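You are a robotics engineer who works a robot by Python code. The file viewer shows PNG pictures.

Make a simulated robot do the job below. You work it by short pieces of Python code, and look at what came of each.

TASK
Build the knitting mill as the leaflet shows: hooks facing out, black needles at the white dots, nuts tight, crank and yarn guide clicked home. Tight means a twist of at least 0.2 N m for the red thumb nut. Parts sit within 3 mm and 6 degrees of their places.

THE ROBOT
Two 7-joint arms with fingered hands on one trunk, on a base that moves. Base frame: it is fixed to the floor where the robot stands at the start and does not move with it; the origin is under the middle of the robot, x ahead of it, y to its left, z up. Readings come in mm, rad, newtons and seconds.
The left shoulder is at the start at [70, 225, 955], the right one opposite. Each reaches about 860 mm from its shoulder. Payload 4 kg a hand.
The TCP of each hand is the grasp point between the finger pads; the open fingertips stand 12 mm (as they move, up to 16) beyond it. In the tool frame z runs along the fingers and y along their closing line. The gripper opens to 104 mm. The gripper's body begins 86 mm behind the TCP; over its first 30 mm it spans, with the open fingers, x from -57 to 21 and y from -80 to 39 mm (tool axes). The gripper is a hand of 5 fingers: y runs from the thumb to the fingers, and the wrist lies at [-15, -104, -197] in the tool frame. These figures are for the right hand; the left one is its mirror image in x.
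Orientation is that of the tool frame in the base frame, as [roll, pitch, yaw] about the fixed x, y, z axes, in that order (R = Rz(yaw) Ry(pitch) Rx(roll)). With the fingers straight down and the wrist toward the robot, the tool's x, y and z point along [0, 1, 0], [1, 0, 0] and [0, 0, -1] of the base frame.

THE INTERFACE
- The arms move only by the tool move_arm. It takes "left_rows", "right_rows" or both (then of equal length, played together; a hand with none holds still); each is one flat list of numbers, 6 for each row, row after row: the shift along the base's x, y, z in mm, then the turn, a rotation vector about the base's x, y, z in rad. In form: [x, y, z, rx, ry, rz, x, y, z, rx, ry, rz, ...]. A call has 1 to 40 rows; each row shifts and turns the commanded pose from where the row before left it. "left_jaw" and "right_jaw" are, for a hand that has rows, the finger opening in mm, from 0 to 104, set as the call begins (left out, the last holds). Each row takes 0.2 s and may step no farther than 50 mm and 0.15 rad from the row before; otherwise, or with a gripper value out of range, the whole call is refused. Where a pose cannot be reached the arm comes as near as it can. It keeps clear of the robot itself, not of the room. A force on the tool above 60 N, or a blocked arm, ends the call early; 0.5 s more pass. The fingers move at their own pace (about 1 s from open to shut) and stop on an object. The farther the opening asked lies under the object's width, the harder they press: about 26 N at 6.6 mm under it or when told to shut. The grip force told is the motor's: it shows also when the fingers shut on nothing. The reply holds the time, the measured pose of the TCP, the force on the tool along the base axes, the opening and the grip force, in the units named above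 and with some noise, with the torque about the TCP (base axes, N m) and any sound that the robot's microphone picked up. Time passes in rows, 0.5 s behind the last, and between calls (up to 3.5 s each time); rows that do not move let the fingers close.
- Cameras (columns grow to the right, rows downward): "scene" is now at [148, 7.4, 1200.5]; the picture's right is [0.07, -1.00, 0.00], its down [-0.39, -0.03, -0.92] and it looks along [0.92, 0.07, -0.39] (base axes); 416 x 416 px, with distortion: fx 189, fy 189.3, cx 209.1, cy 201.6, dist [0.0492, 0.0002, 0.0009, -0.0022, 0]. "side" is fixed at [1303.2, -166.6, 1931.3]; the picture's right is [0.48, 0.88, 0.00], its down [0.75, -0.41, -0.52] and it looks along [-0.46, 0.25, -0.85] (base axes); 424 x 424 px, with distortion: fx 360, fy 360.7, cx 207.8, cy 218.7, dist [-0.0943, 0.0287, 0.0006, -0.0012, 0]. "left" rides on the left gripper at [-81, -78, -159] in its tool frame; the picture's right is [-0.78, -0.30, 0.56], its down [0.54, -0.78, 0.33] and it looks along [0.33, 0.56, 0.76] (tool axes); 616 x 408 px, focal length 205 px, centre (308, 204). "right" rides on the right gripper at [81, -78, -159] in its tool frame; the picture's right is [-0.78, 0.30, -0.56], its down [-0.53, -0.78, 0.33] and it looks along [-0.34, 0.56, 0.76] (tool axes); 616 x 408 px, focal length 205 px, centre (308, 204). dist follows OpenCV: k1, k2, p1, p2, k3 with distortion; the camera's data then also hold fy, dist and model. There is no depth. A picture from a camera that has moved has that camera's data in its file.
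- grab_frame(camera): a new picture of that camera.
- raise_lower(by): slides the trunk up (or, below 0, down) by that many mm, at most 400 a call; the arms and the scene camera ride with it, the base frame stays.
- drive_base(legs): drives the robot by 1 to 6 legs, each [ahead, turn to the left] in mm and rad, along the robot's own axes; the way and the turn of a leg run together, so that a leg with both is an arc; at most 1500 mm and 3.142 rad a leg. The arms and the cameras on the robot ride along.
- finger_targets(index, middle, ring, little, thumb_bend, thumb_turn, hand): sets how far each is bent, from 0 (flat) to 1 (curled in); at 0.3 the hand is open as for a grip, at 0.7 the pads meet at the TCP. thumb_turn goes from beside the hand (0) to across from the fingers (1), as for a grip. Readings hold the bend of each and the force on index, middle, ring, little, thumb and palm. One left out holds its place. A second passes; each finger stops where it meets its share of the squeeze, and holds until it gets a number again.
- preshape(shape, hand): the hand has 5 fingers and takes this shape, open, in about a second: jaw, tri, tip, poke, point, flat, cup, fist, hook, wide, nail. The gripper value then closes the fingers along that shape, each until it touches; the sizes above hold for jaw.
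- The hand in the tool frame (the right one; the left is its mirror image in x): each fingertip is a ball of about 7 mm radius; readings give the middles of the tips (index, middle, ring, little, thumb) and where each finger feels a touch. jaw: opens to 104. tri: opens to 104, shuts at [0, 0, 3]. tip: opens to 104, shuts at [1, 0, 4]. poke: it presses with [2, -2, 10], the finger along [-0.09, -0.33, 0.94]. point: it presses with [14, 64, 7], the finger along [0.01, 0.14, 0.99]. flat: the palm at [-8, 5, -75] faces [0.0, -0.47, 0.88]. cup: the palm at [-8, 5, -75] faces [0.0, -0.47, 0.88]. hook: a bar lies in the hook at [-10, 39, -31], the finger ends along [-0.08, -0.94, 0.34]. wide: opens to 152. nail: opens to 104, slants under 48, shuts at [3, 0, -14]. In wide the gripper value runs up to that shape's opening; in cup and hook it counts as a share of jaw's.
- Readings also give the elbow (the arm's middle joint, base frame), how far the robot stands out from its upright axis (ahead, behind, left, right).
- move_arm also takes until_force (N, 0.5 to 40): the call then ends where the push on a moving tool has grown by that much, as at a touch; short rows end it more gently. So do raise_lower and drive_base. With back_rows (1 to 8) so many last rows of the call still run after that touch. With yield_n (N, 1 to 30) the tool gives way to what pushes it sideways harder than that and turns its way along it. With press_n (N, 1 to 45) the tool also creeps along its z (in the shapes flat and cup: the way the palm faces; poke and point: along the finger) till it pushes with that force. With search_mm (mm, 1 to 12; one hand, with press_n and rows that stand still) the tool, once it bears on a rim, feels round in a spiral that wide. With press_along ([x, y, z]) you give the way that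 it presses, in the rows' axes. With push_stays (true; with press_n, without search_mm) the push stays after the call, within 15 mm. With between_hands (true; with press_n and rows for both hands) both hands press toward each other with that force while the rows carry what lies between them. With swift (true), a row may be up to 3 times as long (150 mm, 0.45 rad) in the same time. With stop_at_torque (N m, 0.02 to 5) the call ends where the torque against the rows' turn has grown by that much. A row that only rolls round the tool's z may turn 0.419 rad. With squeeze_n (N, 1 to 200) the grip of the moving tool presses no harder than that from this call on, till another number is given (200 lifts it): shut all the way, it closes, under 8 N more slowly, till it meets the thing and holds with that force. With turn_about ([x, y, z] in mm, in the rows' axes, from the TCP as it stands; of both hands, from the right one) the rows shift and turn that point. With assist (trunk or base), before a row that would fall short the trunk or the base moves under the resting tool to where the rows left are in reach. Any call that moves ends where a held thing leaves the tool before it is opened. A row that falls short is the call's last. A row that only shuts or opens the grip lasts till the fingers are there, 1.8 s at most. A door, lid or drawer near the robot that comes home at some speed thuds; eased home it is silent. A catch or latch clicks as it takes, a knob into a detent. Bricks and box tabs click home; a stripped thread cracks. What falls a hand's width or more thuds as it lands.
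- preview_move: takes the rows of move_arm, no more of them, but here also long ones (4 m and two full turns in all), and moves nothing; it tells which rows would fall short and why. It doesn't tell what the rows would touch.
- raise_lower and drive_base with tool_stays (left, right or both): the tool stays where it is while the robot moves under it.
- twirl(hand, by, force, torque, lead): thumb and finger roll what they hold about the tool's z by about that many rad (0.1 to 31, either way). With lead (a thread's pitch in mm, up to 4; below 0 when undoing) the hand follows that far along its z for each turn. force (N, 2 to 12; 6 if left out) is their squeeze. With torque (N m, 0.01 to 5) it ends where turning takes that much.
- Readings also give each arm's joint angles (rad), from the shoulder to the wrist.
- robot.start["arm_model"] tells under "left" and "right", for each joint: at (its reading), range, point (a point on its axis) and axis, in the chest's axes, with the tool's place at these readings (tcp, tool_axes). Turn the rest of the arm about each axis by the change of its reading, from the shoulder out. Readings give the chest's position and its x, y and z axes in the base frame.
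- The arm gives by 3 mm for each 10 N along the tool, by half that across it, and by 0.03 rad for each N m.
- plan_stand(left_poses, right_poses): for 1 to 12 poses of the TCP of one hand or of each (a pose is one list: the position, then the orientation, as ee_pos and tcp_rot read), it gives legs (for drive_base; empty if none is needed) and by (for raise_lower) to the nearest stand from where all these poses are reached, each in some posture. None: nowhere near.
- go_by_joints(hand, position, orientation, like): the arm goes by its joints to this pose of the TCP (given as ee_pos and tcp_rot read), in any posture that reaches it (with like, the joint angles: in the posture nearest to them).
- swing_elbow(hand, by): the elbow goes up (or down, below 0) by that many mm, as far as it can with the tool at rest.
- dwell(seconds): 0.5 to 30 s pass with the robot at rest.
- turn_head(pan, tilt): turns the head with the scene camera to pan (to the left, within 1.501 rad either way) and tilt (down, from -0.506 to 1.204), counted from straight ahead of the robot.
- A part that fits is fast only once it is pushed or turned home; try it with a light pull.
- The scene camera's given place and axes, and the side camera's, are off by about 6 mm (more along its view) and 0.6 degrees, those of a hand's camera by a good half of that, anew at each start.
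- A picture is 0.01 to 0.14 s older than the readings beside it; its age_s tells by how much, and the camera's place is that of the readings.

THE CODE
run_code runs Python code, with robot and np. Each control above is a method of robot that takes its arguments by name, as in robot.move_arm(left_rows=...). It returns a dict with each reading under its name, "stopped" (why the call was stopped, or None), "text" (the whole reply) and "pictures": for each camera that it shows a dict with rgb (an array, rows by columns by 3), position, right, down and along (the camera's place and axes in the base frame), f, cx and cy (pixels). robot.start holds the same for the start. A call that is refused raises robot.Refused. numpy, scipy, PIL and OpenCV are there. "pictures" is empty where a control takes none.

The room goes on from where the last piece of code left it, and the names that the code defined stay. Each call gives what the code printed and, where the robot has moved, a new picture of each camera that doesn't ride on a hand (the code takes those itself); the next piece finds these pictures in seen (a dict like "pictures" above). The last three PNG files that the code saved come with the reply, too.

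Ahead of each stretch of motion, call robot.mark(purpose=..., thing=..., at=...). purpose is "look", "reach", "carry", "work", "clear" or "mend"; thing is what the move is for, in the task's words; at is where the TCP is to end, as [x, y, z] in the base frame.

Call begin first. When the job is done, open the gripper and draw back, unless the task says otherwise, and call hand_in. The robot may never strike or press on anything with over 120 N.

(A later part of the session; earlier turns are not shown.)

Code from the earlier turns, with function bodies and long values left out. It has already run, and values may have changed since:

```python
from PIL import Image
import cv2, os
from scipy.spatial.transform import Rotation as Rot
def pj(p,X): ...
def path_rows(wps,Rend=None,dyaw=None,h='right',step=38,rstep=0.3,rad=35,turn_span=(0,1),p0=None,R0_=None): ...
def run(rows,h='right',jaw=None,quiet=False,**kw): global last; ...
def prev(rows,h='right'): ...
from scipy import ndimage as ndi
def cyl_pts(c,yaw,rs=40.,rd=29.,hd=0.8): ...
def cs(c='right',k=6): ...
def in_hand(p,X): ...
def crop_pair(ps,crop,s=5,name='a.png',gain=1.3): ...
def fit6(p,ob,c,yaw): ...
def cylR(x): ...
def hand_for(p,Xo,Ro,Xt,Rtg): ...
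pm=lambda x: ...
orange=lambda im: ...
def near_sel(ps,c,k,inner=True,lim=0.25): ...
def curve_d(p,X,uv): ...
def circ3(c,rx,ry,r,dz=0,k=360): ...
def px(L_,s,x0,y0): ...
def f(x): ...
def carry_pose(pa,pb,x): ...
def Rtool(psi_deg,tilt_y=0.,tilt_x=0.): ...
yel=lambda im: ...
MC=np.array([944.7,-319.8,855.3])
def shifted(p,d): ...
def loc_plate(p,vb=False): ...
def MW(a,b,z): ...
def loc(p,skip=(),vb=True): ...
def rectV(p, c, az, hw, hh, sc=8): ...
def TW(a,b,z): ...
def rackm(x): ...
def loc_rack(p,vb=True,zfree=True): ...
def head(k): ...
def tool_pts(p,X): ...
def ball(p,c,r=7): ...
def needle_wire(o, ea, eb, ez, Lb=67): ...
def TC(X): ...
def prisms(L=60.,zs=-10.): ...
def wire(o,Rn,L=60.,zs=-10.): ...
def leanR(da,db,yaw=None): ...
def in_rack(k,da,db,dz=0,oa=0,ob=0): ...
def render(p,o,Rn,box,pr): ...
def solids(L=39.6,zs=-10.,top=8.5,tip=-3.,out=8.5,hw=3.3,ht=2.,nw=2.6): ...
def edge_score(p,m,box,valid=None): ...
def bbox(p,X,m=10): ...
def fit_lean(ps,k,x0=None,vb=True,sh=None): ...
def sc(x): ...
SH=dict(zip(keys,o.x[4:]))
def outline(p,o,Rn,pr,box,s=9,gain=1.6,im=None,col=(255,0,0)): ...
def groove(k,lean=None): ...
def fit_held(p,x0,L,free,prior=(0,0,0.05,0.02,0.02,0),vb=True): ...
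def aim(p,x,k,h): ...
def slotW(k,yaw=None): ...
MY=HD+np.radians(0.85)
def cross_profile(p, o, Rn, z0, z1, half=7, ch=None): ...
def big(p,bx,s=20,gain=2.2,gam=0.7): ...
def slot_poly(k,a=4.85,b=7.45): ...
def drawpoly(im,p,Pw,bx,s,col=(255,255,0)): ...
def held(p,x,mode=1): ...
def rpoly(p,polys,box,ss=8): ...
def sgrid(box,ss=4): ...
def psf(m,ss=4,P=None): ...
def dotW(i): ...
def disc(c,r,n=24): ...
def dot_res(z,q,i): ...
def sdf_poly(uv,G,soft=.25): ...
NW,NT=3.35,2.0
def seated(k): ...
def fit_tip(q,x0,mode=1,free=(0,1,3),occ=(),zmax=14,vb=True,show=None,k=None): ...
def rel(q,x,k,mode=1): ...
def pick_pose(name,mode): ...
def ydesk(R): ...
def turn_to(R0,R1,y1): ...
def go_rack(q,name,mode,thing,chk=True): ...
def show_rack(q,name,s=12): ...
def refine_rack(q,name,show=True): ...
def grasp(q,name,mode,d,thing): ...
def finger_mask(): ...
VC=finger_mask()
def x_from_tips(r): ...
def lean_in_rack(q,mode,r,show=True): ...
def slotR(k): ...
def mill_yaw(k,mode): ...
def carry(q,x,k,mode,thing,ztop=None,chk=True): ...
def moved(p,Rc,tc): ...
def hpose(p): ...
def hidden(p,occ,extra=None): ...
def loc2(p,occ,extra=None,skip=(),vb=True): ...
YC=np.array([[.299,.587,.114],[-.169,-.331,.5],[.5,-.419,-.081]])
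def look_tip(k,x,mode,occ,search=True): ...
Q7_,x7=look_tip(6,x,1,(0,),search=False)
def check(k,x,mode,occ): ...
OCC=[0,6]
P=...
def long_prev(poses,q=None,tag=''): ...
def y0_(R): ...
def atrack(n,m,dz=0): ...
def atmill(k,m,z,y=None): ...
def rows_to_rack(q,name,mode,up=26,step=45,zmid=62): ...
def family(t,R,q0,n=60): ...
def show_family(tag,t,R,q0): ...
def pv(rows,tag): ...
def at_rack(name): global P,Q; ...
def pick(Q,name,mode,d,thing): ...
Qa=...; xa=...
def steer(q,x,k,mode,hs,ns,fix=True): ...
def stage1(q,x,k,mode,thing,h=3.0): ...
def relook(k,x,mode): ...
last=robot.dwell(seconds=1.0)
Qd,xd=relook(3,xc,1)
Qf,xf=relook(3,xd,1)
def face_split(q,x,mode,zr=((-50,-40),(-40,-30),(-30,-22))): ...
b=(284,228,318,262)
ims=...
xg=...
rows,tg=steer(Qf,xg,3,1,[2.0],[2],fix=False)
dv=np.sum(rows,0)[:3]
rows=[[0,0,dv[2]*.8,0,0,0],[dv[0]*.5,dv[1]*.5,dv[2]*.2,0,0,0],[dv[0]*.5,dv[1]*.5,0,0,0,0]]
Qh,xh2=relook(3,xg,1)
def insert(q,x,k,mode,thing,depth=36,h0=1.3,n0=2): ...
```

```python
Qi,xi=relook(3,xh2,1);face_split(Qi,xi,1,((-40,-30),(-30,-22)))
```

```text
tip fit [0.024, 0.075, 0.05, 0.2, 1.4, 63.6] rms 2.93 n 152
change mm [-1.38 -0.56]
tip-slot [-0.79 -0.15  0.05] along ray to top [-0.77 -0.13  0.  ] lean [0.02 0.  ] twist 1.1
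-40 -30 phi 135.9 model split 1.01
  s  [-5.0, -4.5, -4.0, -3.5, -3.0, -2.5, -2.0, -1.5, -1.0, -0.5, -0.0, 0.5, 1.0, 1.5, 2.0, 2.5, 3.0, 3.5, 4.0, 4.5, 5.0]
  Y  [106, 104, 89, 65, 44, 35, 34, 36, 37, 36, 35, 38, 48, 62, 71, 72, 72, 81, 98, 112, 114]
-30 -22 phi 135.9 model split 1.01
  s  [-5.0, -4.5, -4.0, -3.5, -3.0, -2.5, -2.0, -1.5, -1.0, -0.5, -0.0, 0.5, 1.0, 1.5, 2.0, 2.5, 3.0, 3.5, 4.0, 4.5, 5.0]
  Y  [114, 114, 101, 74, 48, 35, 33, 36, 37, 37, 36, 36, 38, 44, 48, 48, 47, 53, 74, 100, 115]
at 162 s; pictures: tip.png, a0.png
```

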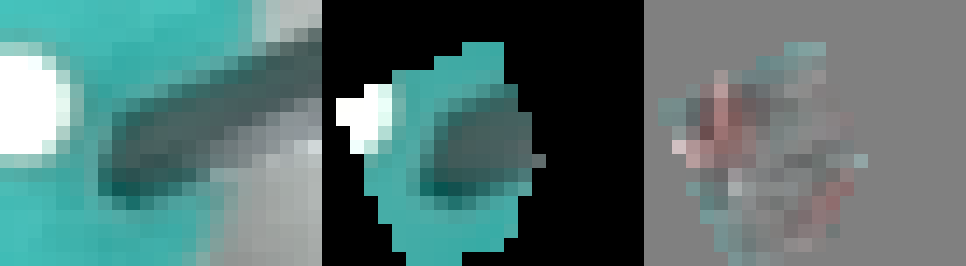

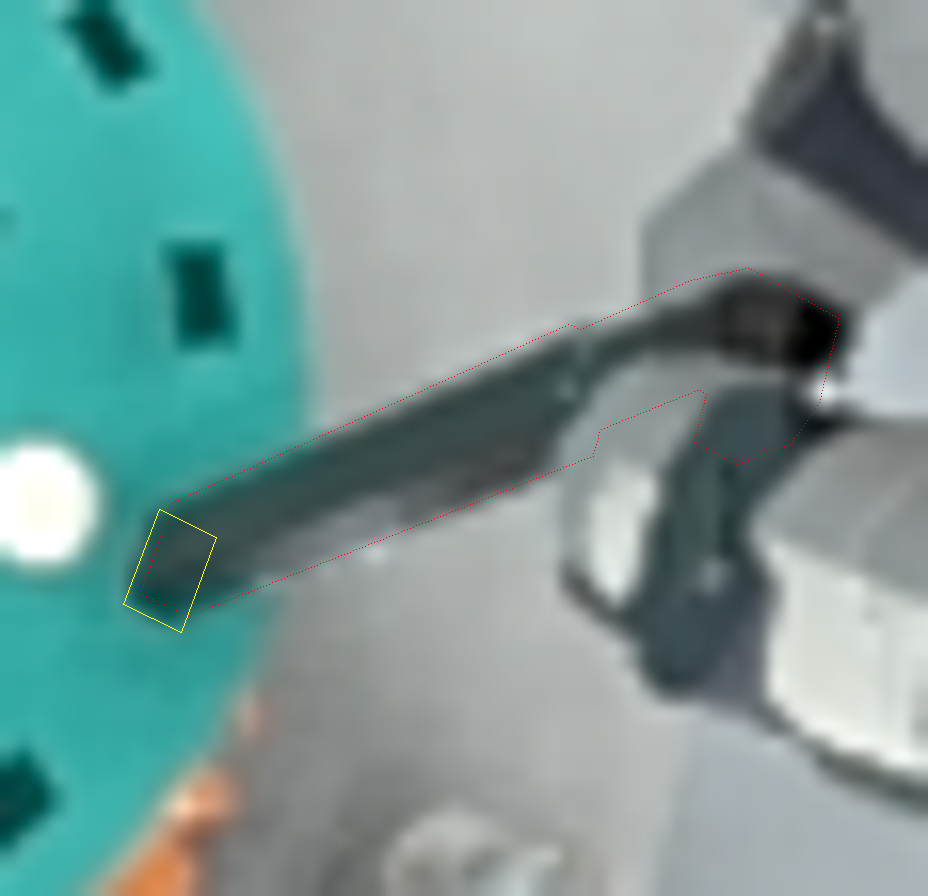

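```python
dv=slotR(3)@np.array([-0.5,-0.3,1.1])
robot.mark(purpose='mend',thing='black needle',at=(hpose(Qi)[0]+dv).round().tolist());r=run([[*(dv/2),0,0,0]]*2,quiet=True)
def relook(k,x,mode):
    p=cs(k=8);q=loc2(p,OCC,held(p,x,mode),skip=(k,),vb=False);q=loc2(q,OCC,held(q,x,mode),skip=(k,),vb=False);print('as before:',end=' ');rel(q,x,k,mode)
    x2=fit_tip(q,x,mode,free=(0,1),occ=OCC,show=1.5,vb=False);x2=fit_tip(q,x2,mode,free=(0,1),occ=OCC,show=1.5);print('change mm',((x2-x)[:2]*-60).round(2));rel(q,x2,k,mode)
    b=(258,222,316,278);im=outline(q,*held(q,x2,mode),solids(L=x2[5],**SH),b,16,im=big(q,b,16,gain=1.4,gam=.8));drawpoly(im,q,slot_poly(k),b,16);Image.fromarray(im).save('a0.png')
    return q,x2
Qj,xj=relook(3,xh2,1)
```

```text
as before: tip-slot [-0.12  0.25  1.16] along ray to top [0.31 0.7  0.  ] lean [-0.   -0.01] twist 1.0
tip fit [0.007, 0.077, 0.05, 0.2, 1.4, 63.6] rms 3.06 n 153
change mm [-0.35 -0.66]
tip-slot [-0.52 -0.45  1.18] along ray to top [-0.09 -0.    0.  ] lean [0. 0.] twist 1.0
at 163 s; pictures: scene, side, tip.png, a0.png
```

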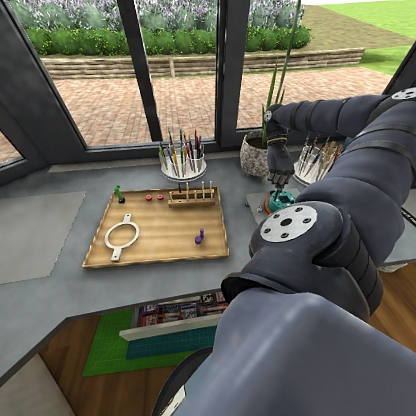

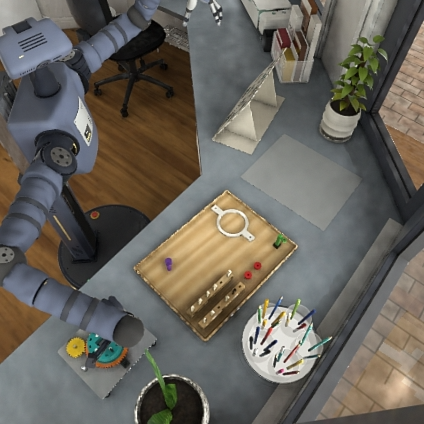

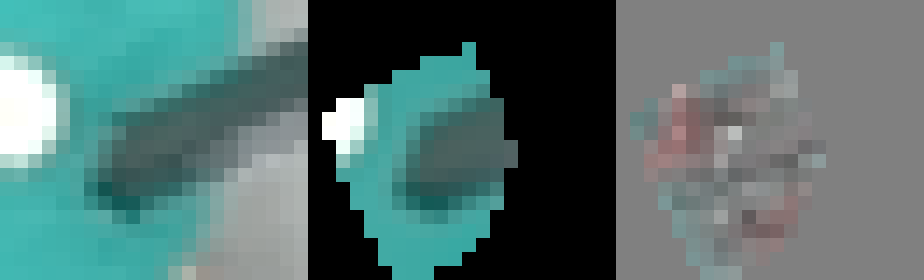

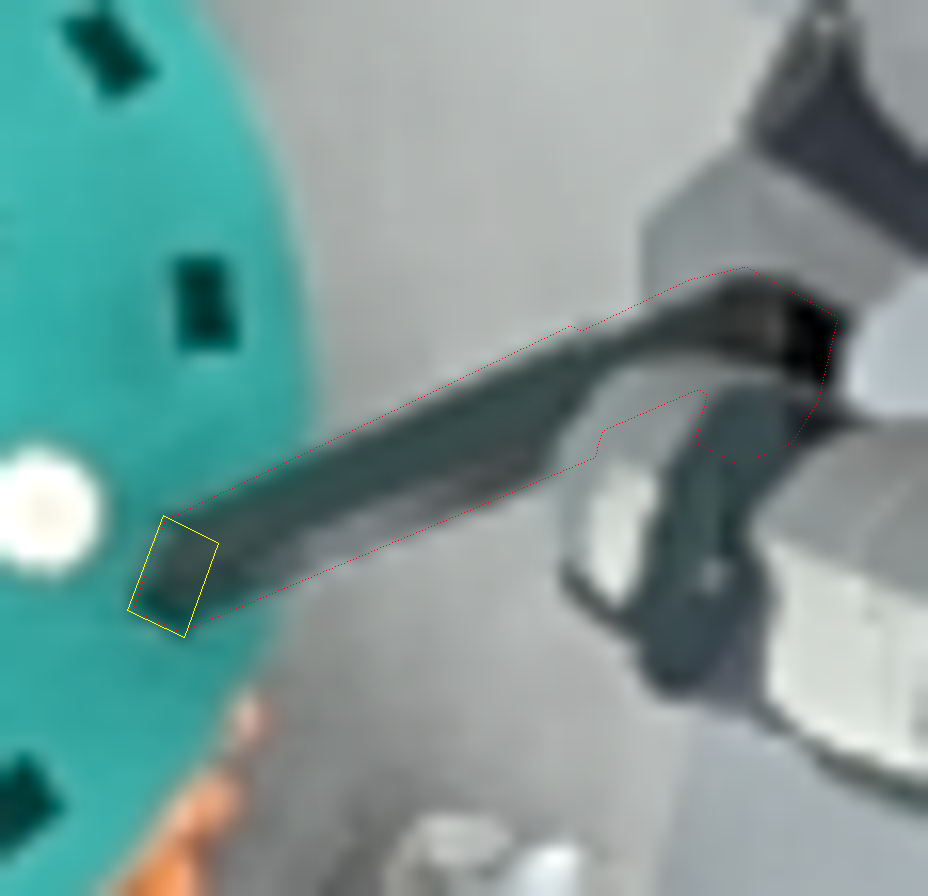

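```python
dv=slotR(3)@np.array([0.45,0.3,0])
rows=[[*dv[:2],-0.2,0,0,0],[0,0,-1,0,0,0],[0,0,-1.2,0,0,0],[0,0,-2,0,0,0]]+[[0,0,-4.8,0,0,0]]*7
robot.mark(purpose='carry',thing='black needle',at=(hpose(Qj)[0]+[0,0,-35]).round().tolist());r=run(rows,until_force=2,quiet=True)
Qe=check(3,xj,1,OCC)
```

```text
t=165.3 stopped=stopped in row 11 (right hand): the force on the tool changed by as much as was asked; the commanded pose now lies on the row's line, as far along as the tool got
 right: pos [ 925.7 -278.9  893.6] rot [3.071, 0.007, -1.21] F [-0.4 -0.6 -0.4] T [0.   0.   0.02] gap 0.1 grip 6.7 ff [6.9, 0.0, 0.0, 0.1, 7.1, 0.0] q [ 0.8   1.81 -1.27  1.41  2.09 -1.83 -2.79] elbow [ 806.3 -401.1 1206.6]
  > right joints allow a turn about the tool's z of: [3.665, -0.349]
  > stopped in row 11 (right hand): the force on the tool changed by as much as was asked; the commanded pose now lies on the row's line, as far along as the tool got
cyl [ 944.7 -319.8  855.3] UV [ 765.12 -639.78  855.3 ] yaw 0.85 n 11 med res 0.07 max 0.24
tip-slot [  0.12   0.61 -31.28] along ray to top [-11.42 -11.42   0.  ] lean [0. 0.] twist 1.0
tips [1.7, 5.4, 4.2] [1.9, -10.0, 3.0] [6.9, 0.0, 0.0, 0.1, 7.1, 0.0]
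at 165 s; pictures: scene, side, a0.png
```

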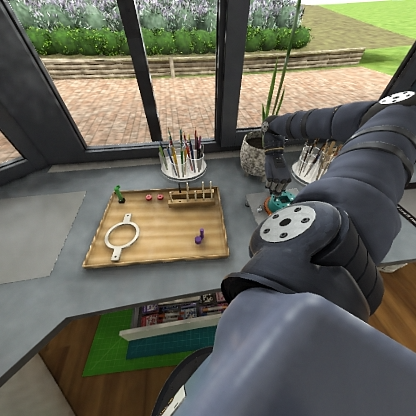

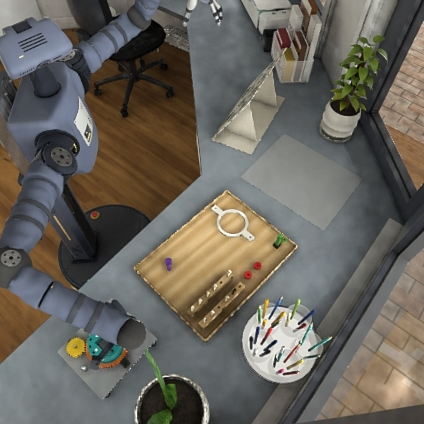

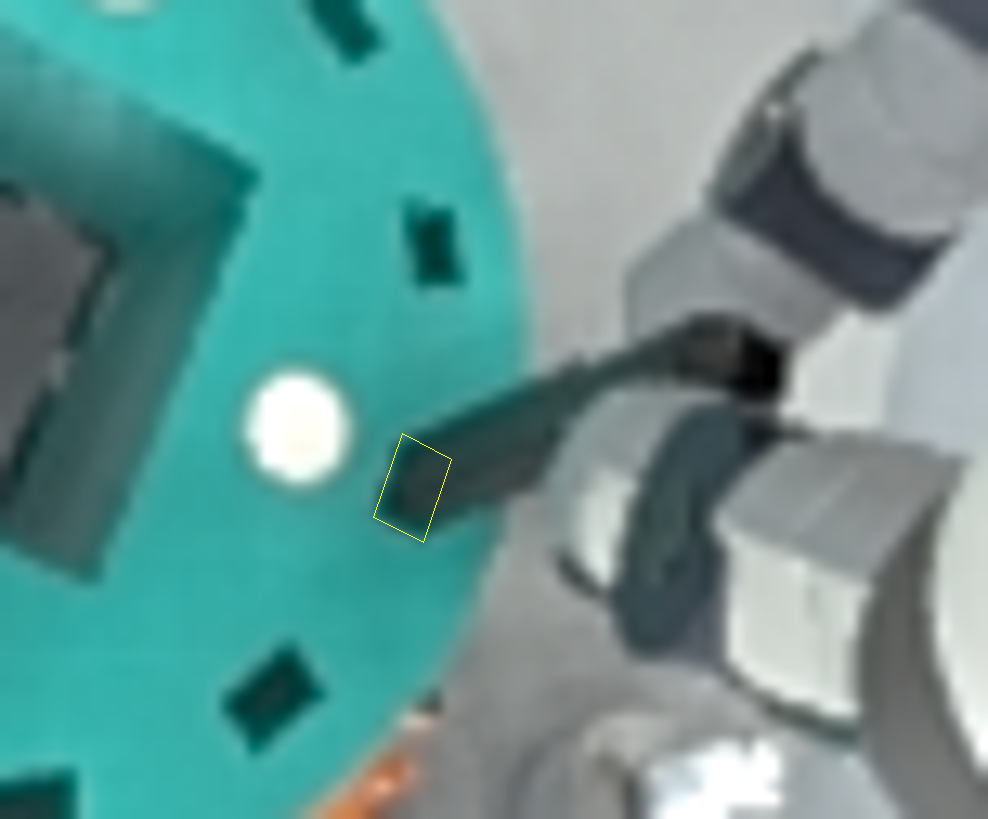

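```python
robot.mark(purpose='work',thing='black needle',at=(hpose(Qe)[0]+[0,0,-4]).round().tolist());r=run([[0,0,-1.6,0,0,0]]*6,until_force=6)
Qe=check(3,xj,1,OCC);print(last['right_touch'])
```

```text
t=166.8 stopped=None
 right: pos [ 926.4 -279.1  886.8] rot [3.07, 0.007, -1.21] F [ 0.2 -0.4  5.4] T [-0.02  0.    0.02] gap 0.1 grip 6.6 ff [7.3, 0.0, 0.1, 0.0, 7.6, 0.1] q [ 0.8   1.8  -1.29  1.4   2.09 -1.81 -2.8 ] elbow [ 808.7 -400.3 1199.6]
  > right joints allow a turn about the tool's z of: [3.665, -0.349]
cyl [ 944.7 -319.8  855.3] UV [ 765.12 -639.78  855.3 ] yaw 0.85 n 11 med res 0.1 max 0.37
tip-slot [ -0.44  -0.19 -38.58] along ray to top [-14.64 -14.95   0.  ] lean [0. 0.] twist 1.1
tips [1.7, 5.4, 4.2] [1.5, -9.2, 3.1] [7.3, 0.0, 0.1, 0.0, 7.6, 0.1]
[[1.2, 1.1, 4.5], None, None, None, [1.6, -3.8, 3.9]]
at 167 s; pictures: scene, side, a0.png
```

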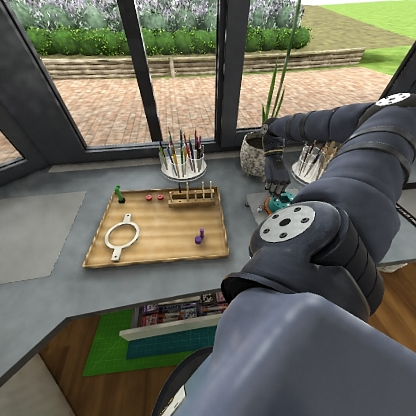

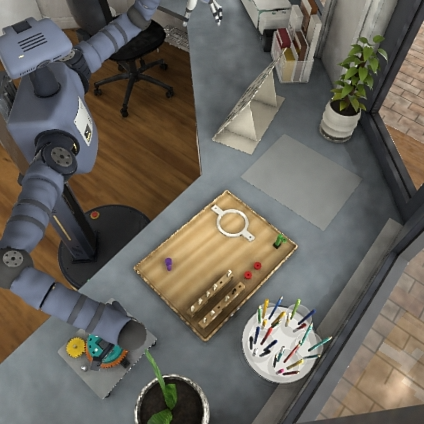

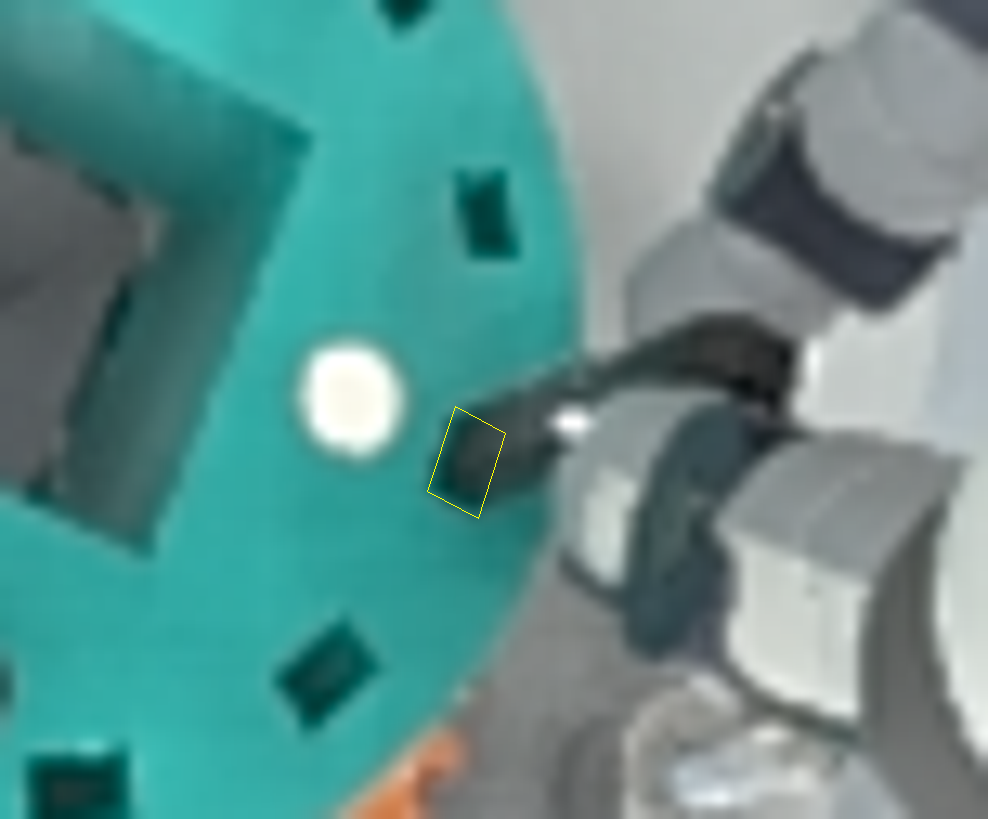

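```python
OCC=[0,3,6]
def steer(q,x,k,mode,hs,ns,fix=True,off=(-0.2,-0.2)):
    o,Rn=held(q,x,mode);tip=o-x[5]*Rn[:,2];t0,R0=hpose(q)
    rv=Rot.from_matrix(slotR(k)@Rn.T).as_rotvec()
    if not fix or np.linalg.norm(rv[:2])<0.035: rv[:2]=0
    else: rv[:2]*=0.9
    rv[2]=0 if (not fix or abs(rv[2])<np.radians(2.5)) else rv[2]*0.8
    D=Rot.from_rotvec(rv).as_matrix();rows=[];cur=t0.copy()
    for i,(h,n) in enumerate(zip(hs,ns)):
        T=slotW(k)+slotR(k)@[off[0]*mode*(h>0),off[1]*mode*(h>0),h];tg=T+D@(t0-tip)
        rows+=[[*((tg-cur)/n),*(rv/n if i==0 else rv*0)]]*n;cur=tg
    return rows,cur
def insert(q,x,k,mode,thing,depth=38,uf=3):
    n=max(1,int(np.ceil((depth-4)/5)))
    rows,tg=steer(q,x,k,mode,[5,1,-4,-depth],[2,2,2,n],fix=False)
    robot.mark(purpose='carry',thing=thing,at=(tg+[0,0,max(0,depth-34.3)]).round().tolist())
    r=run(rows,until_force=uf,quiet=True);print('t',r['time_s'],'F',r['right_ft_force'])
    return check(k,x,mode,OCC)
HOV=np.array([-1.0,0.5,13.5])
r=go_rack(Qe,'B2',1,'black needle')
if r is not None:
    Q,d=at_rack('B2')
```

```text
15 rows: every row is in reach
open [0.5, 14.9, 4.2] [-0.6, -15.6, 3.0] 13.4
t=172.6 stopped=None
 right: pos [978.1 110.4 843.9] rot [3.14, -0.003, -2.839] F [0.1 0.3 0.1] T [ 0.05  0.02 -0.03] gap 13.1 grip 0.1 ff [0.0, 0.0, 0.0, 0.0, 0.0, 0.1] q [ 1.    1.16 -1.06  1.06  1.95 -1.05 -1.03] elbow [ 846.3 -234.  1085.1]
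  > right joints allow a turn about the tool's z of: [3.316, -0.698]
  n [156] med 0.08 inl 145
  rack shift [-0.31 -0.58  0.88] yaw 0.11
needle fit [-1.25 -0.49  0.19 -0.07] head off a,b -1.09 -0.55 score 0.658
hover [975.2 110.2 846.1]
at 173 s; pictures: scene, side, a0.png
```

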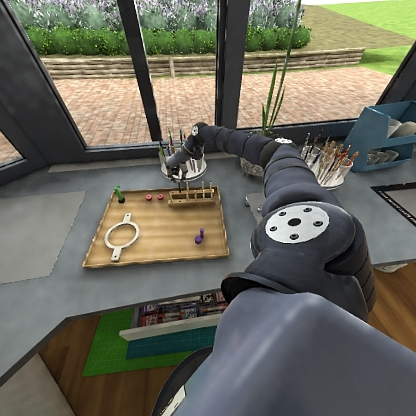

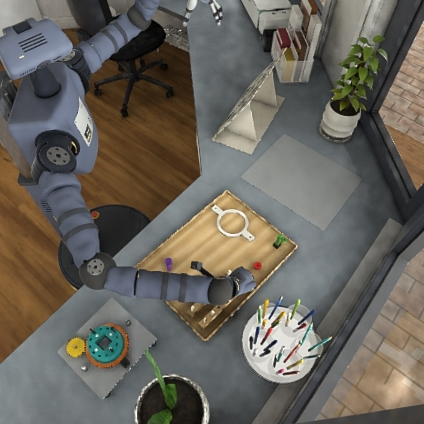

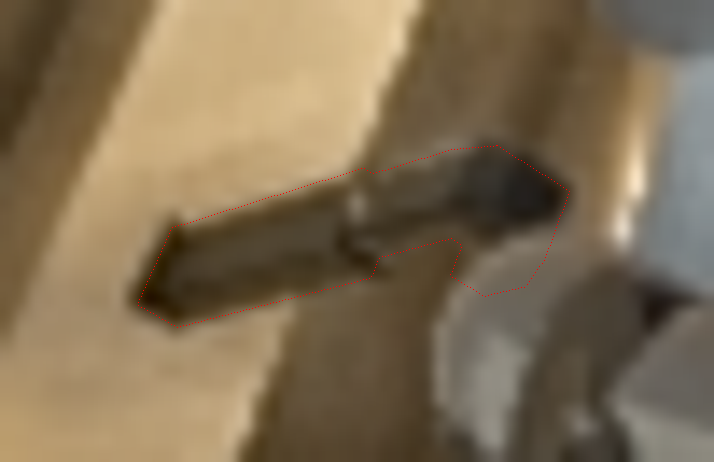

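```python
Qg,xh=pick(Q,'B2',1,d,'black needle')
```

```text
t 175.7 gap 0.2 ff [7.2, 0.1, 0.0, 0.0, 7.2, 0.0] tips [1.2, 7.7, 3.5] [0.6, -6.7, 2.5] touch [1.0, 4.6, 4.7] [-0.4, -1.5, 3.4] F [0.5, 0.0, 0.7]
at [ 0.14  1.36 -0.4 ]
in hand [0.058, 0.041, 0.02, -0.223, 3.232, 60.5] score 0.743
base -0.52 0.03 -0.08
at 176 s; pictures: scene, side, a0.png
```

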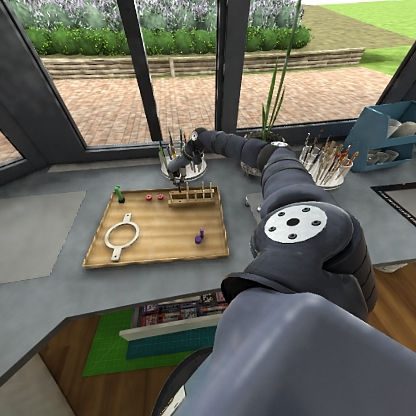

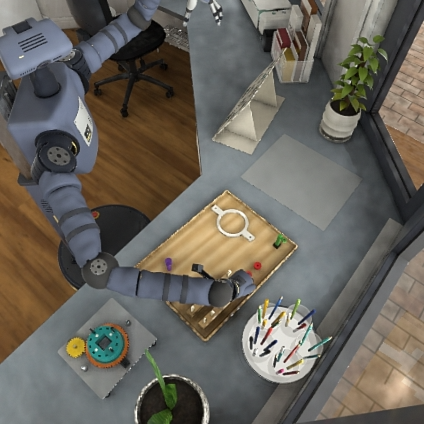

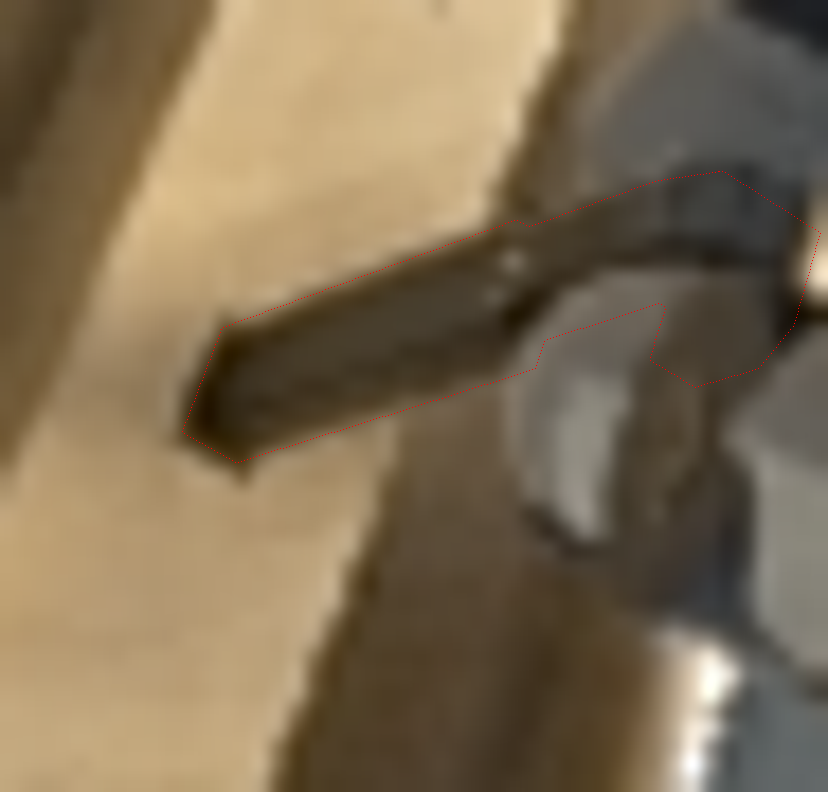

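```python
def carry(q,x,k,mode,thing,ztop=980,chk=True):
    t0,R0=hpose(q);o,Rn=held(q,x,mode);up=Rn[:,2].copy();a=t0+up*29
    xp=x.copy();xp[0]=x[0]-0.02*mode;xp[1]=0.3*x[1]+0.05*mode          # what the pinch springs to, out of the rack
    o,Rn=held(q,xp,mode);tip=o-x[5]*Rn[:,2]
    t1,R1=hand_for(q,tip,Rn,slotW(k)+slotR(k)@(HOV*[mode,mode,1]),slotR(k))
    zt=ztop;w1=np.array([a[0],a[1],945.]);w2=np.array([t1[0],t1[1],zt])
    L=945-a[2]+np.linalg.norm(w2-w1)+zt-t1[2]
    rows=[[*(up*s),0,0,0] for s in (6,10,13)]+path_rows([w1,w2,t1],R1,dyaw=turn_to(R0,R1,mill_yaw(k,mode)),p0=a,R0_=R0,rad=28,step=42,turn_span=(55/L,1-(zt-t1[2]-5)/L))
    if chk and not prev(rows): return None,xp
    robot.mark(purpose='carry',thing=thing,at=t1.round().tolist())
    return run(rows),xp
r,xp=carry(Qg,xh,9,1,'black needle')
if r is not None: Qa,xa=look_tip(9,xp,1,OCC)
```

```text
19 rows: every row is in reach
t=181.3 stopped=None
 right: pos [ 963.  -359.2  930.4] rot [3.082, 0.043, 1.938] F [-0.6  0.  -0.1] T [ 0.01 -0.01 -0.01] gap 0.2 grip 7.1 ff [7.0, 0.0, 0.0, 0.1, 7.1, 0.1] q [-0.57  0.49  1.57  2.02  0.88 -1.62 -0.13] elbow [ 624.5 -448.5  922.5]
  > right joints allow a turn about the tool's z of: [1.047, -2.094]
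cyl [ 944.7 -319.8  855.3] UV [ 765.12 -639.78  855.3 ] yaw 0.85 n 10 med res 0.04 max 0.19
tips [1.2, 7.7, 3.5] [0.3, -7.2, 3.4] [7.0, 0.0, 0.0, 0.1, 7.1, 0.1]
tip fit [0.064, 0.022, -0.019, -0.6, 2.8, 60.5] rms 3.36 n 141
tip-slot [-2.55  3.73 10.47] along ray to top [1.65 7.95 0.  ] lean [ 0.02 -0.04] twist -2.4
at 181 s; pictures: scene, side, tip.png, a0.png
```

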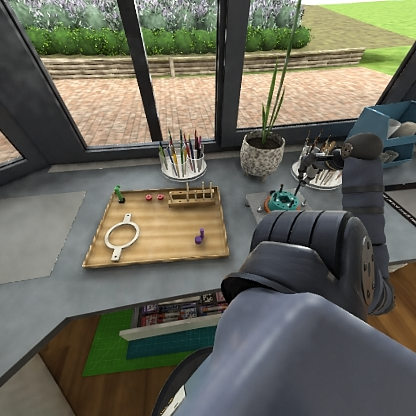

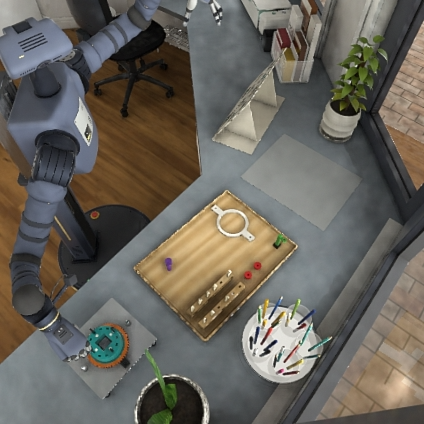

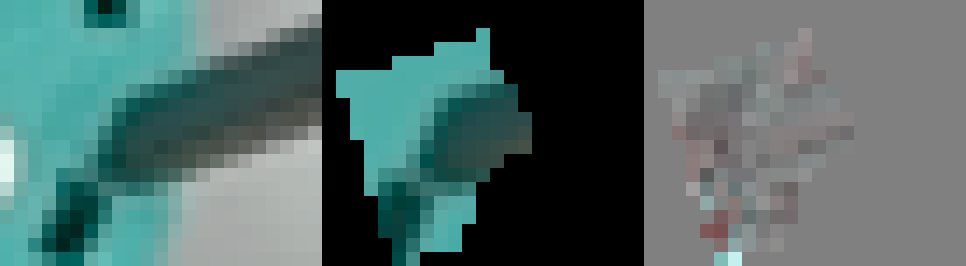

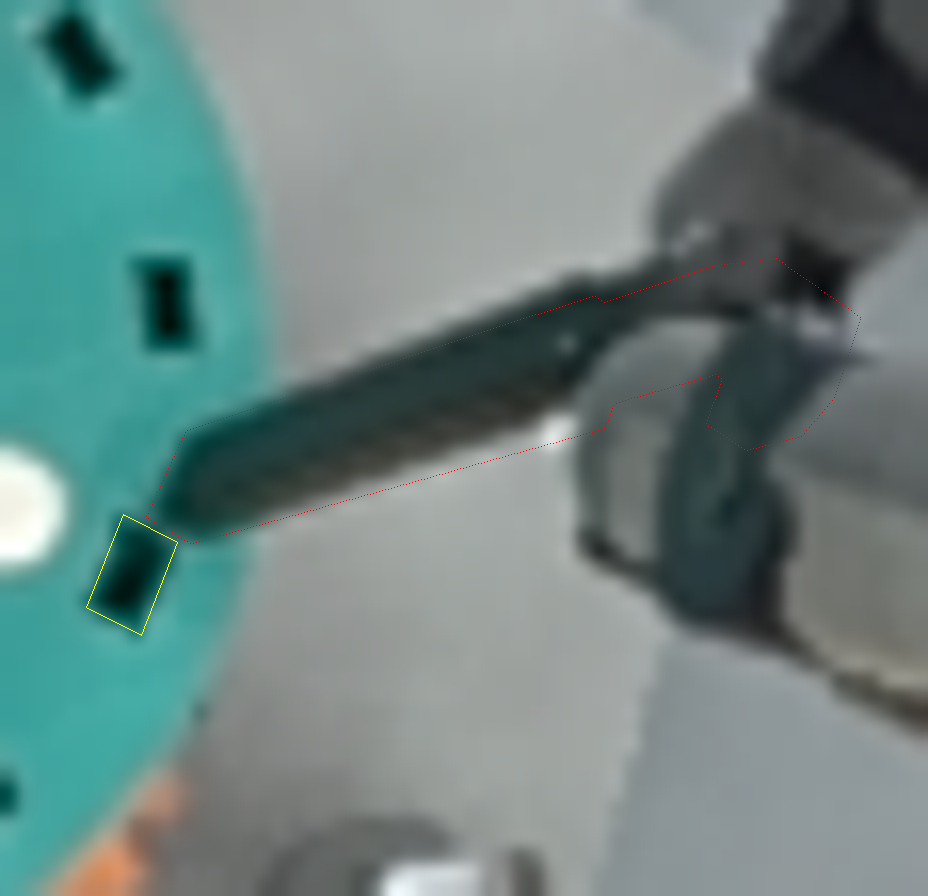

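```python
def head_fit(q,x,mode):
    o,Rn=held(q,x,mode);tip=o-x[5]*Rn[:,2];b=(258,222,316,278);S=solids(L=x[5],**SH)
    w=np.cross(o-q['position'],Rn[:,2]);w/=np.linalg.norm(w);wt=w@hpose(q)[1];wa,wb=w@Rn[:,0],w@Rn[:,1]
    def mk(s): return x+np.array([wa*s/61.8,wb*s/61.8,0,wt[0]*s,wt[1]*s,0])
    ss=np.arange(-2.5,2.51,.25);sc=[edge_score(q,render(q,*held(q,mk(s),mode),b,S),b,VC)-0.002*s*s for s in ss];s=ss[int(np.argmax(sc))]
    x2=fit_tip(q,mk(s),mode,free=(0,1),occ=OCC,vb=False);print('head shift',s,x2.round(3).tolist());return x2
xa=head_fit(Qa,xa,1);rel(Qa,xa,9)
def stage1(q,x,k,mode,thing,h=5.8):
    rows,tg=steer(q,x,k,mode,[h],[3])
    robot.mark(purpose='carry',thing=thing,at=tg.round().tolist());r=run(rows,quiet=True)
    q2,x2=relook(k,x,mode);print('hand error',(hpose(q2)[0]-tg).round(2))
    if np.linalg.norm((x2-x)[:2])*60<0.6: x2=x+0.3*(x2-x)
    return q2,x2
Qb,xb=stage1(Qa,xa,9,1,'black needle')
```

```text
head shift -1.5 [0.046, 0.041, -0.019, 0.409, 3.909, 60.5]
tip-slot [-2.48  3.68 10.39] along ray to top [1.7  7.87 0.  ] lean [ 0.   -0.02] twist -2.5
as before: tip-slot [-0.19 -1.32  7.22] along ray to top [2.6 1.7 0. ] lean [ 0.   -0.02] twist -0.4
tip fit [0.044, 0.041, -0.019, 0.409, 3.909, 60.5] rms 3.3 n 141
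change mm [0.13 0.03]
tip-slot [-0.06 -1.28  7.21] along ray to top [2.73 1.73 0.  ] lean [ 0.   -0.02] twist -0.4
hand error [-1.04 -0.44  1.42]
at 182 s; pictures: scene, side, tip.png, a0.png
```

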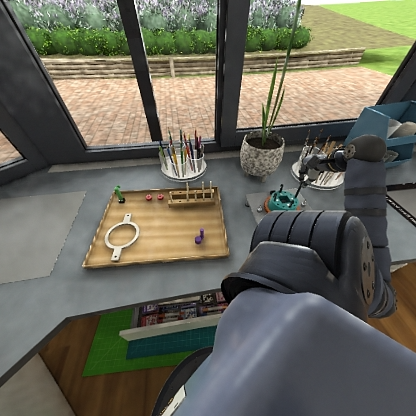

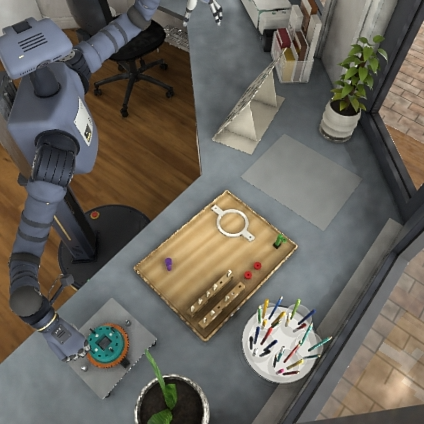

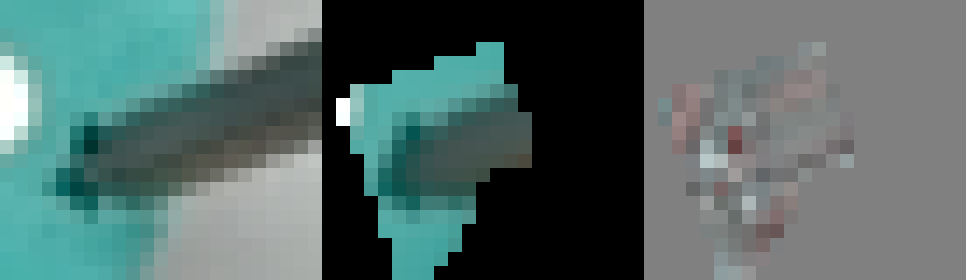

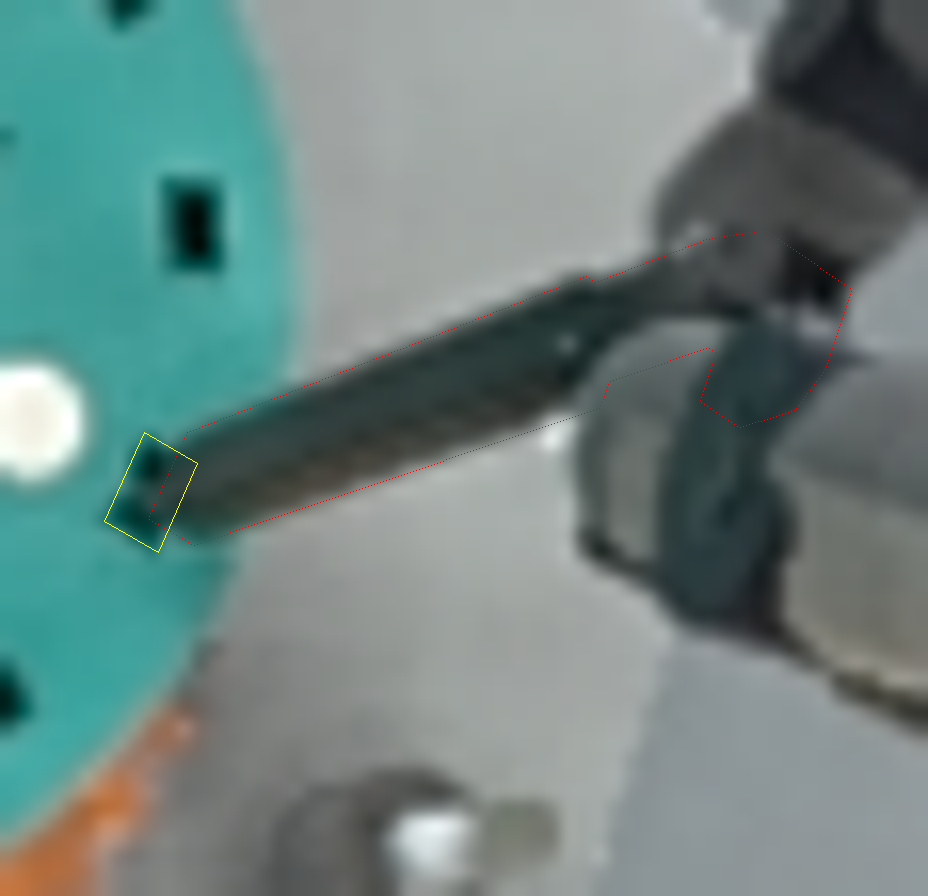

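```python
Qe=insert(Qb,xb,9,1,'black needle')
```

```text
t=185.6 stopped=stopped in row 13 (right hand): the force on the tool changed by as much as was asked; the commanded pose now lies on the row's line, as far along as the tool got
 right: pos [ 960.9 -361.9  885.7] rot [3.083, 0.045, 1.976] F [ 0.6 -0.5  2.4] T [ 0.01  0.04 -0.03] gap 0.2 grip 6.9 ff [7.6, 0.0, 0.0, 0.0, 7.5, 0.1] q [-0.55  0.41  1.51  1.98  0.87 -1.51 -0.23] elbow [ 601.  -440.7  904.7]
  > right joints allow a turn about the tool's z of: [4.363, -2.443]
  > stopped in row 13 (right hand): the force on the tool changed by as much as was asked; the commanded pose now lies on the row's line, as far along as the tool got
t 185.6 F [0.6, -0.5, 2.4]
cyl [ 944.75 -319.78  855.22] UV [ 765.18 -639.78  855.22] yaw 0.87 n 9 med res 0.05 max 0.19
tip-slot [ -0.45   0.6  -34.9 ] along ray to top [-14.02 -14.03   0.  ] lean [ 0.   -0.02] twist -0.4
tips [1.2, 7.7, 3.5] [0.3, -7.2, 3.4] [7.6, 0.0, 0.0, 0.0, 7.5, 0.1]
at 186 s; pictures: scene, side, a0.png
```

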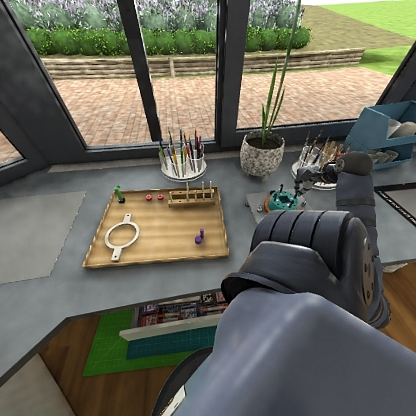

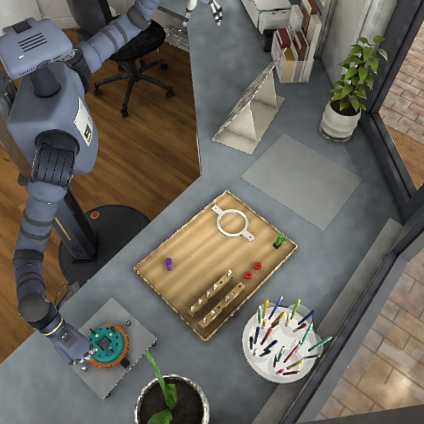

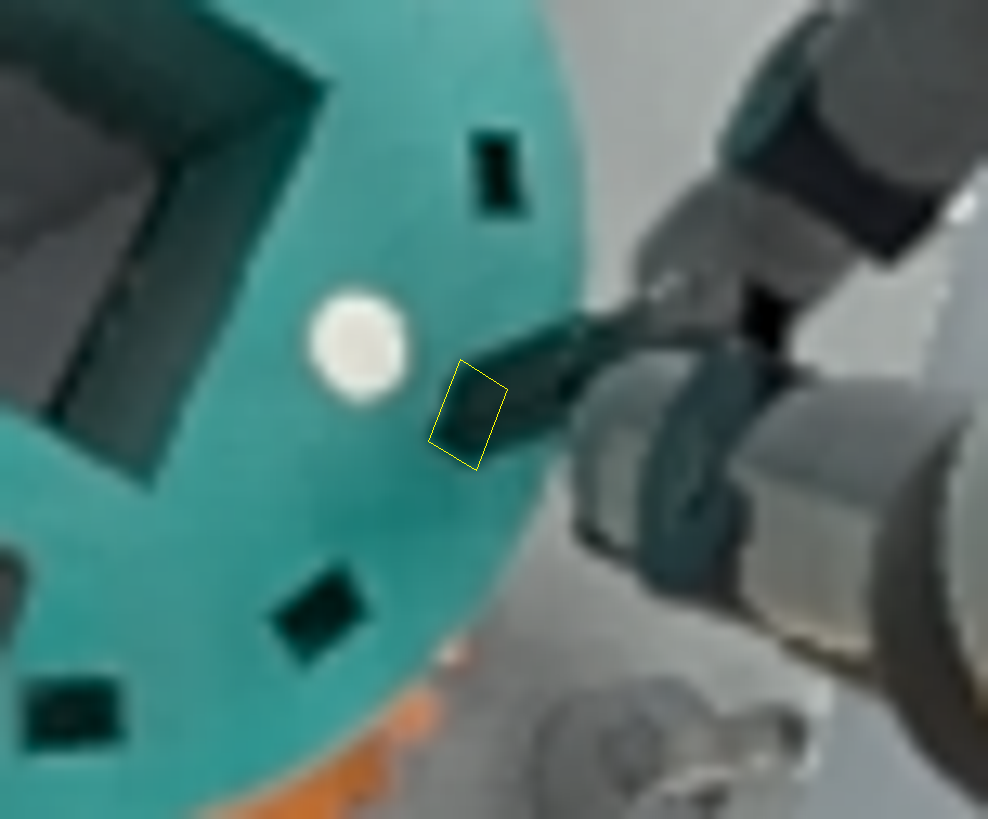

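```python
OCC=[0,3,6,9]
HM=np.zeros((408,616),np.uint8)
cv2.fillPoly(HM,[(np.array([(578,510),(598,465),(660,395),(718,342),(760,332),(830,368),(1000,512),(1232,538),(1232,816),(878,816),(868,660),(798,612),(768,557),(660,580),(628,550),(586,540)])/2).round().astype(np.int32)],1)
def occ_mask(p,occ,extra=None):
    m=HM.copy();pol=[]
    for j in occ:
        oo,RR=seated(j);pol+=[oo+V@RR.T for V in solids(L=26.2,**SH)]
    if extra is not None: pol+=[extra[0]+V@extra[1].T for V in solids(L=60.5,**SH)]
    for V in pol: cv2.fillConvexPoly(m,cv2.convexHull(np.round(pj(p,V)).astype(np.int32)),1)
    return m
def hidden(p,occ,extra=None):
    Pn=cyl_pts(MC,MY,40.05,29.05,0.4);D=ndi.distance_transform_edt(1-occ_mask(p,occ,extra));uv=np.round(pj(p,np.array([Pn[i] for i in range(16)]).reshape(16,3))).astype(int)
    return tuple(i for i in range(16) if i in occ or D[uv[i,1],uv[i,0]]<(5.0 if i<12 else 5.5))
def go_rack(q,name,mode,thing,chk=True,opened=False):
    rows,hov=rows_to_rack(q,name,mode)
    if chk and not prev(rows+[[0,0,-9,0,0,0]]*2): return None
    t0,_=hpose(q)
    if not opened:
        robot.mark(purpose='clear',thing=thing,at=(t0+[0,0,10]).round().tolist())
        r=run([[0]*6],jaw=14,quiet=True)
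    robot.mark(purpose='reach',thing=thing,at=hov.round().tolist())
    return run(rows)
r=go_rack(Qe,'F6',-1,'white needle')
if r is not None:
    Q,d=at_rack('F6');Image.fromarray(P['rgb']).resize((1232,816),Image.BICUBIC).save('a1.png')
```

```text
17 rows: every row is in reach
t=190.8 stopped=None
 right: pos [965.4 -39.7 843.6] rot [3.139, 0.001, 0.299] F [0.2 0.1 1. ] T [ 0.02  0.01 -0.04] gap 15.6 grip 0.0 ff [0.0, 0.1, 0.1, 0.0, 0.1, 0.1] q [-1.08  2.2   0.36  1.44  1.74 -1.45  2.71] elbow [ 838.8 -170.8 1237.7]
  > right joints allow a turn about the tool's z of: [0.524, -4.014]
  n [99] med 0.07 inl 99
  rack shift [-0.26  1.45  2.93] yaw 0.22
needle fit [-0.5  -0.95 -0.47  0.32] head off a,b -0.88 -0.69 score 0.614
hover [965.6 -38.3 847.1]
at 191 s; pictures: scene, side, a0.png, a1.png
```

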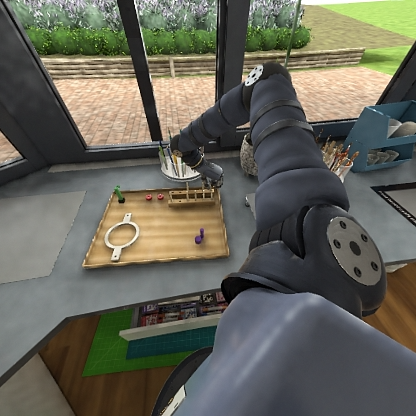

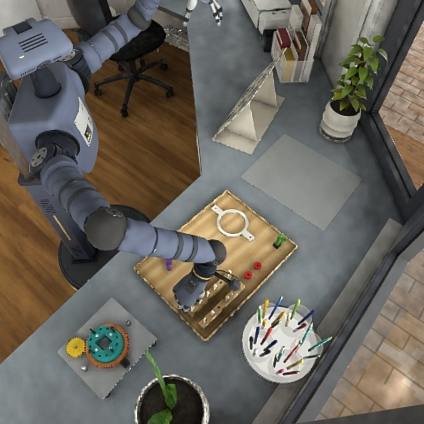

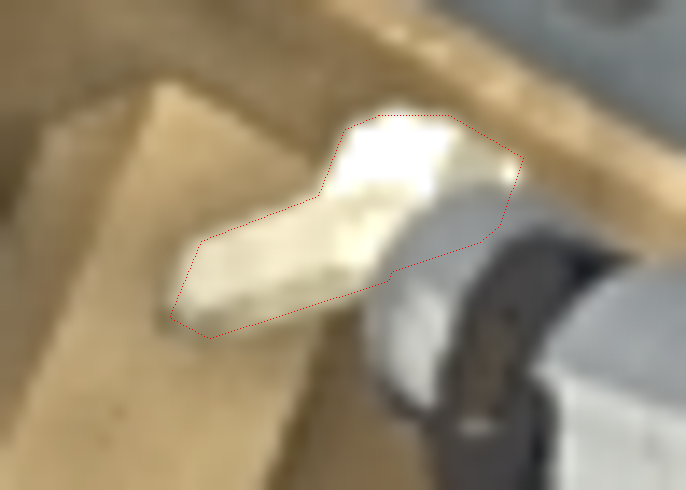

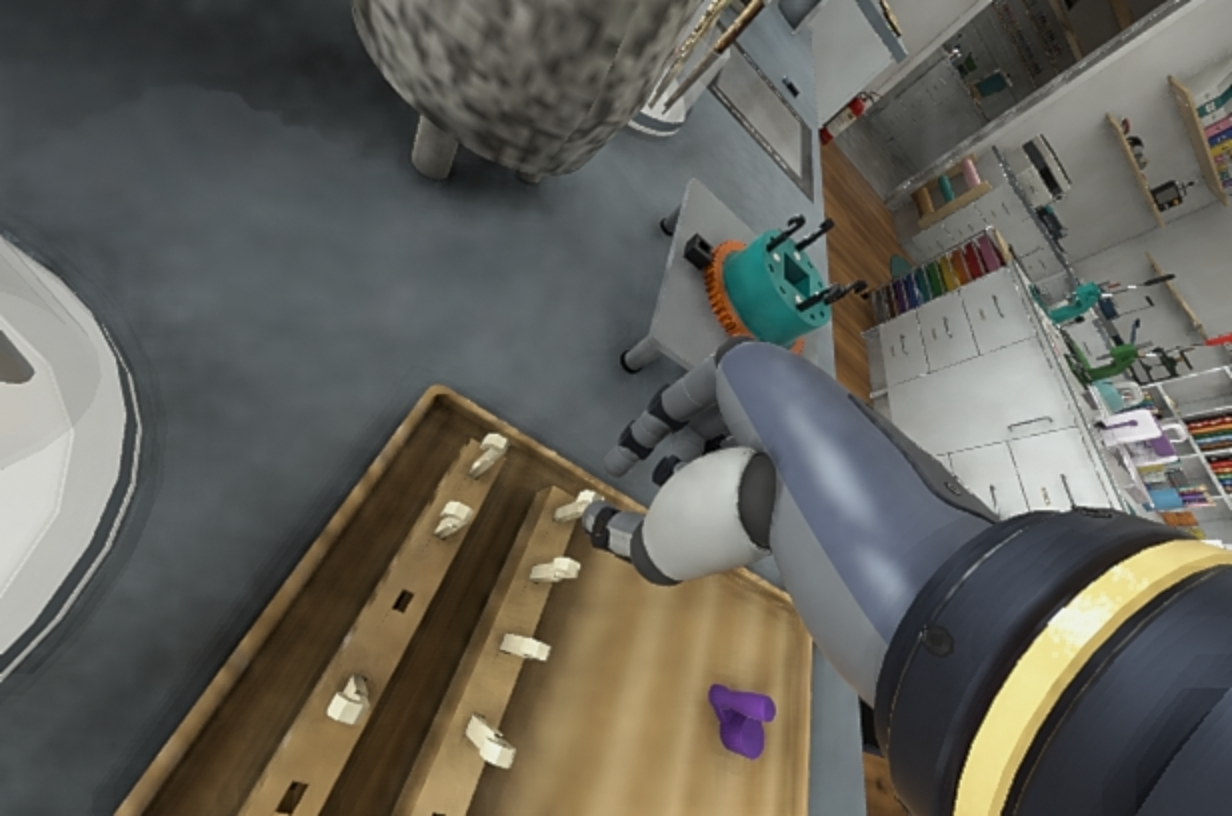

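```python
Qg,xh=pick(Q,'F6',-1,d,'white needle')
```

```text
t 194.2 gap 0.0 ff [7.1, 0.1, 0.0, 0.0, 7.0, 0.0] tips [1.5, 5.4, 5.1] [-0.5, -9.0, 4.1] touch [0.3, 2.4, 5.3] [0.5, -3.6, 2.3] F [0.1, -0.3, -0.6]
at [-0.38  0.13  0.78]
in hand [0.02, 0.024, 0.02, -0.258, 1.476, 60.5] score 0.555
base 0.8 -1.03 0.85
at 194 s; pictures: scene, side, a0.png
```

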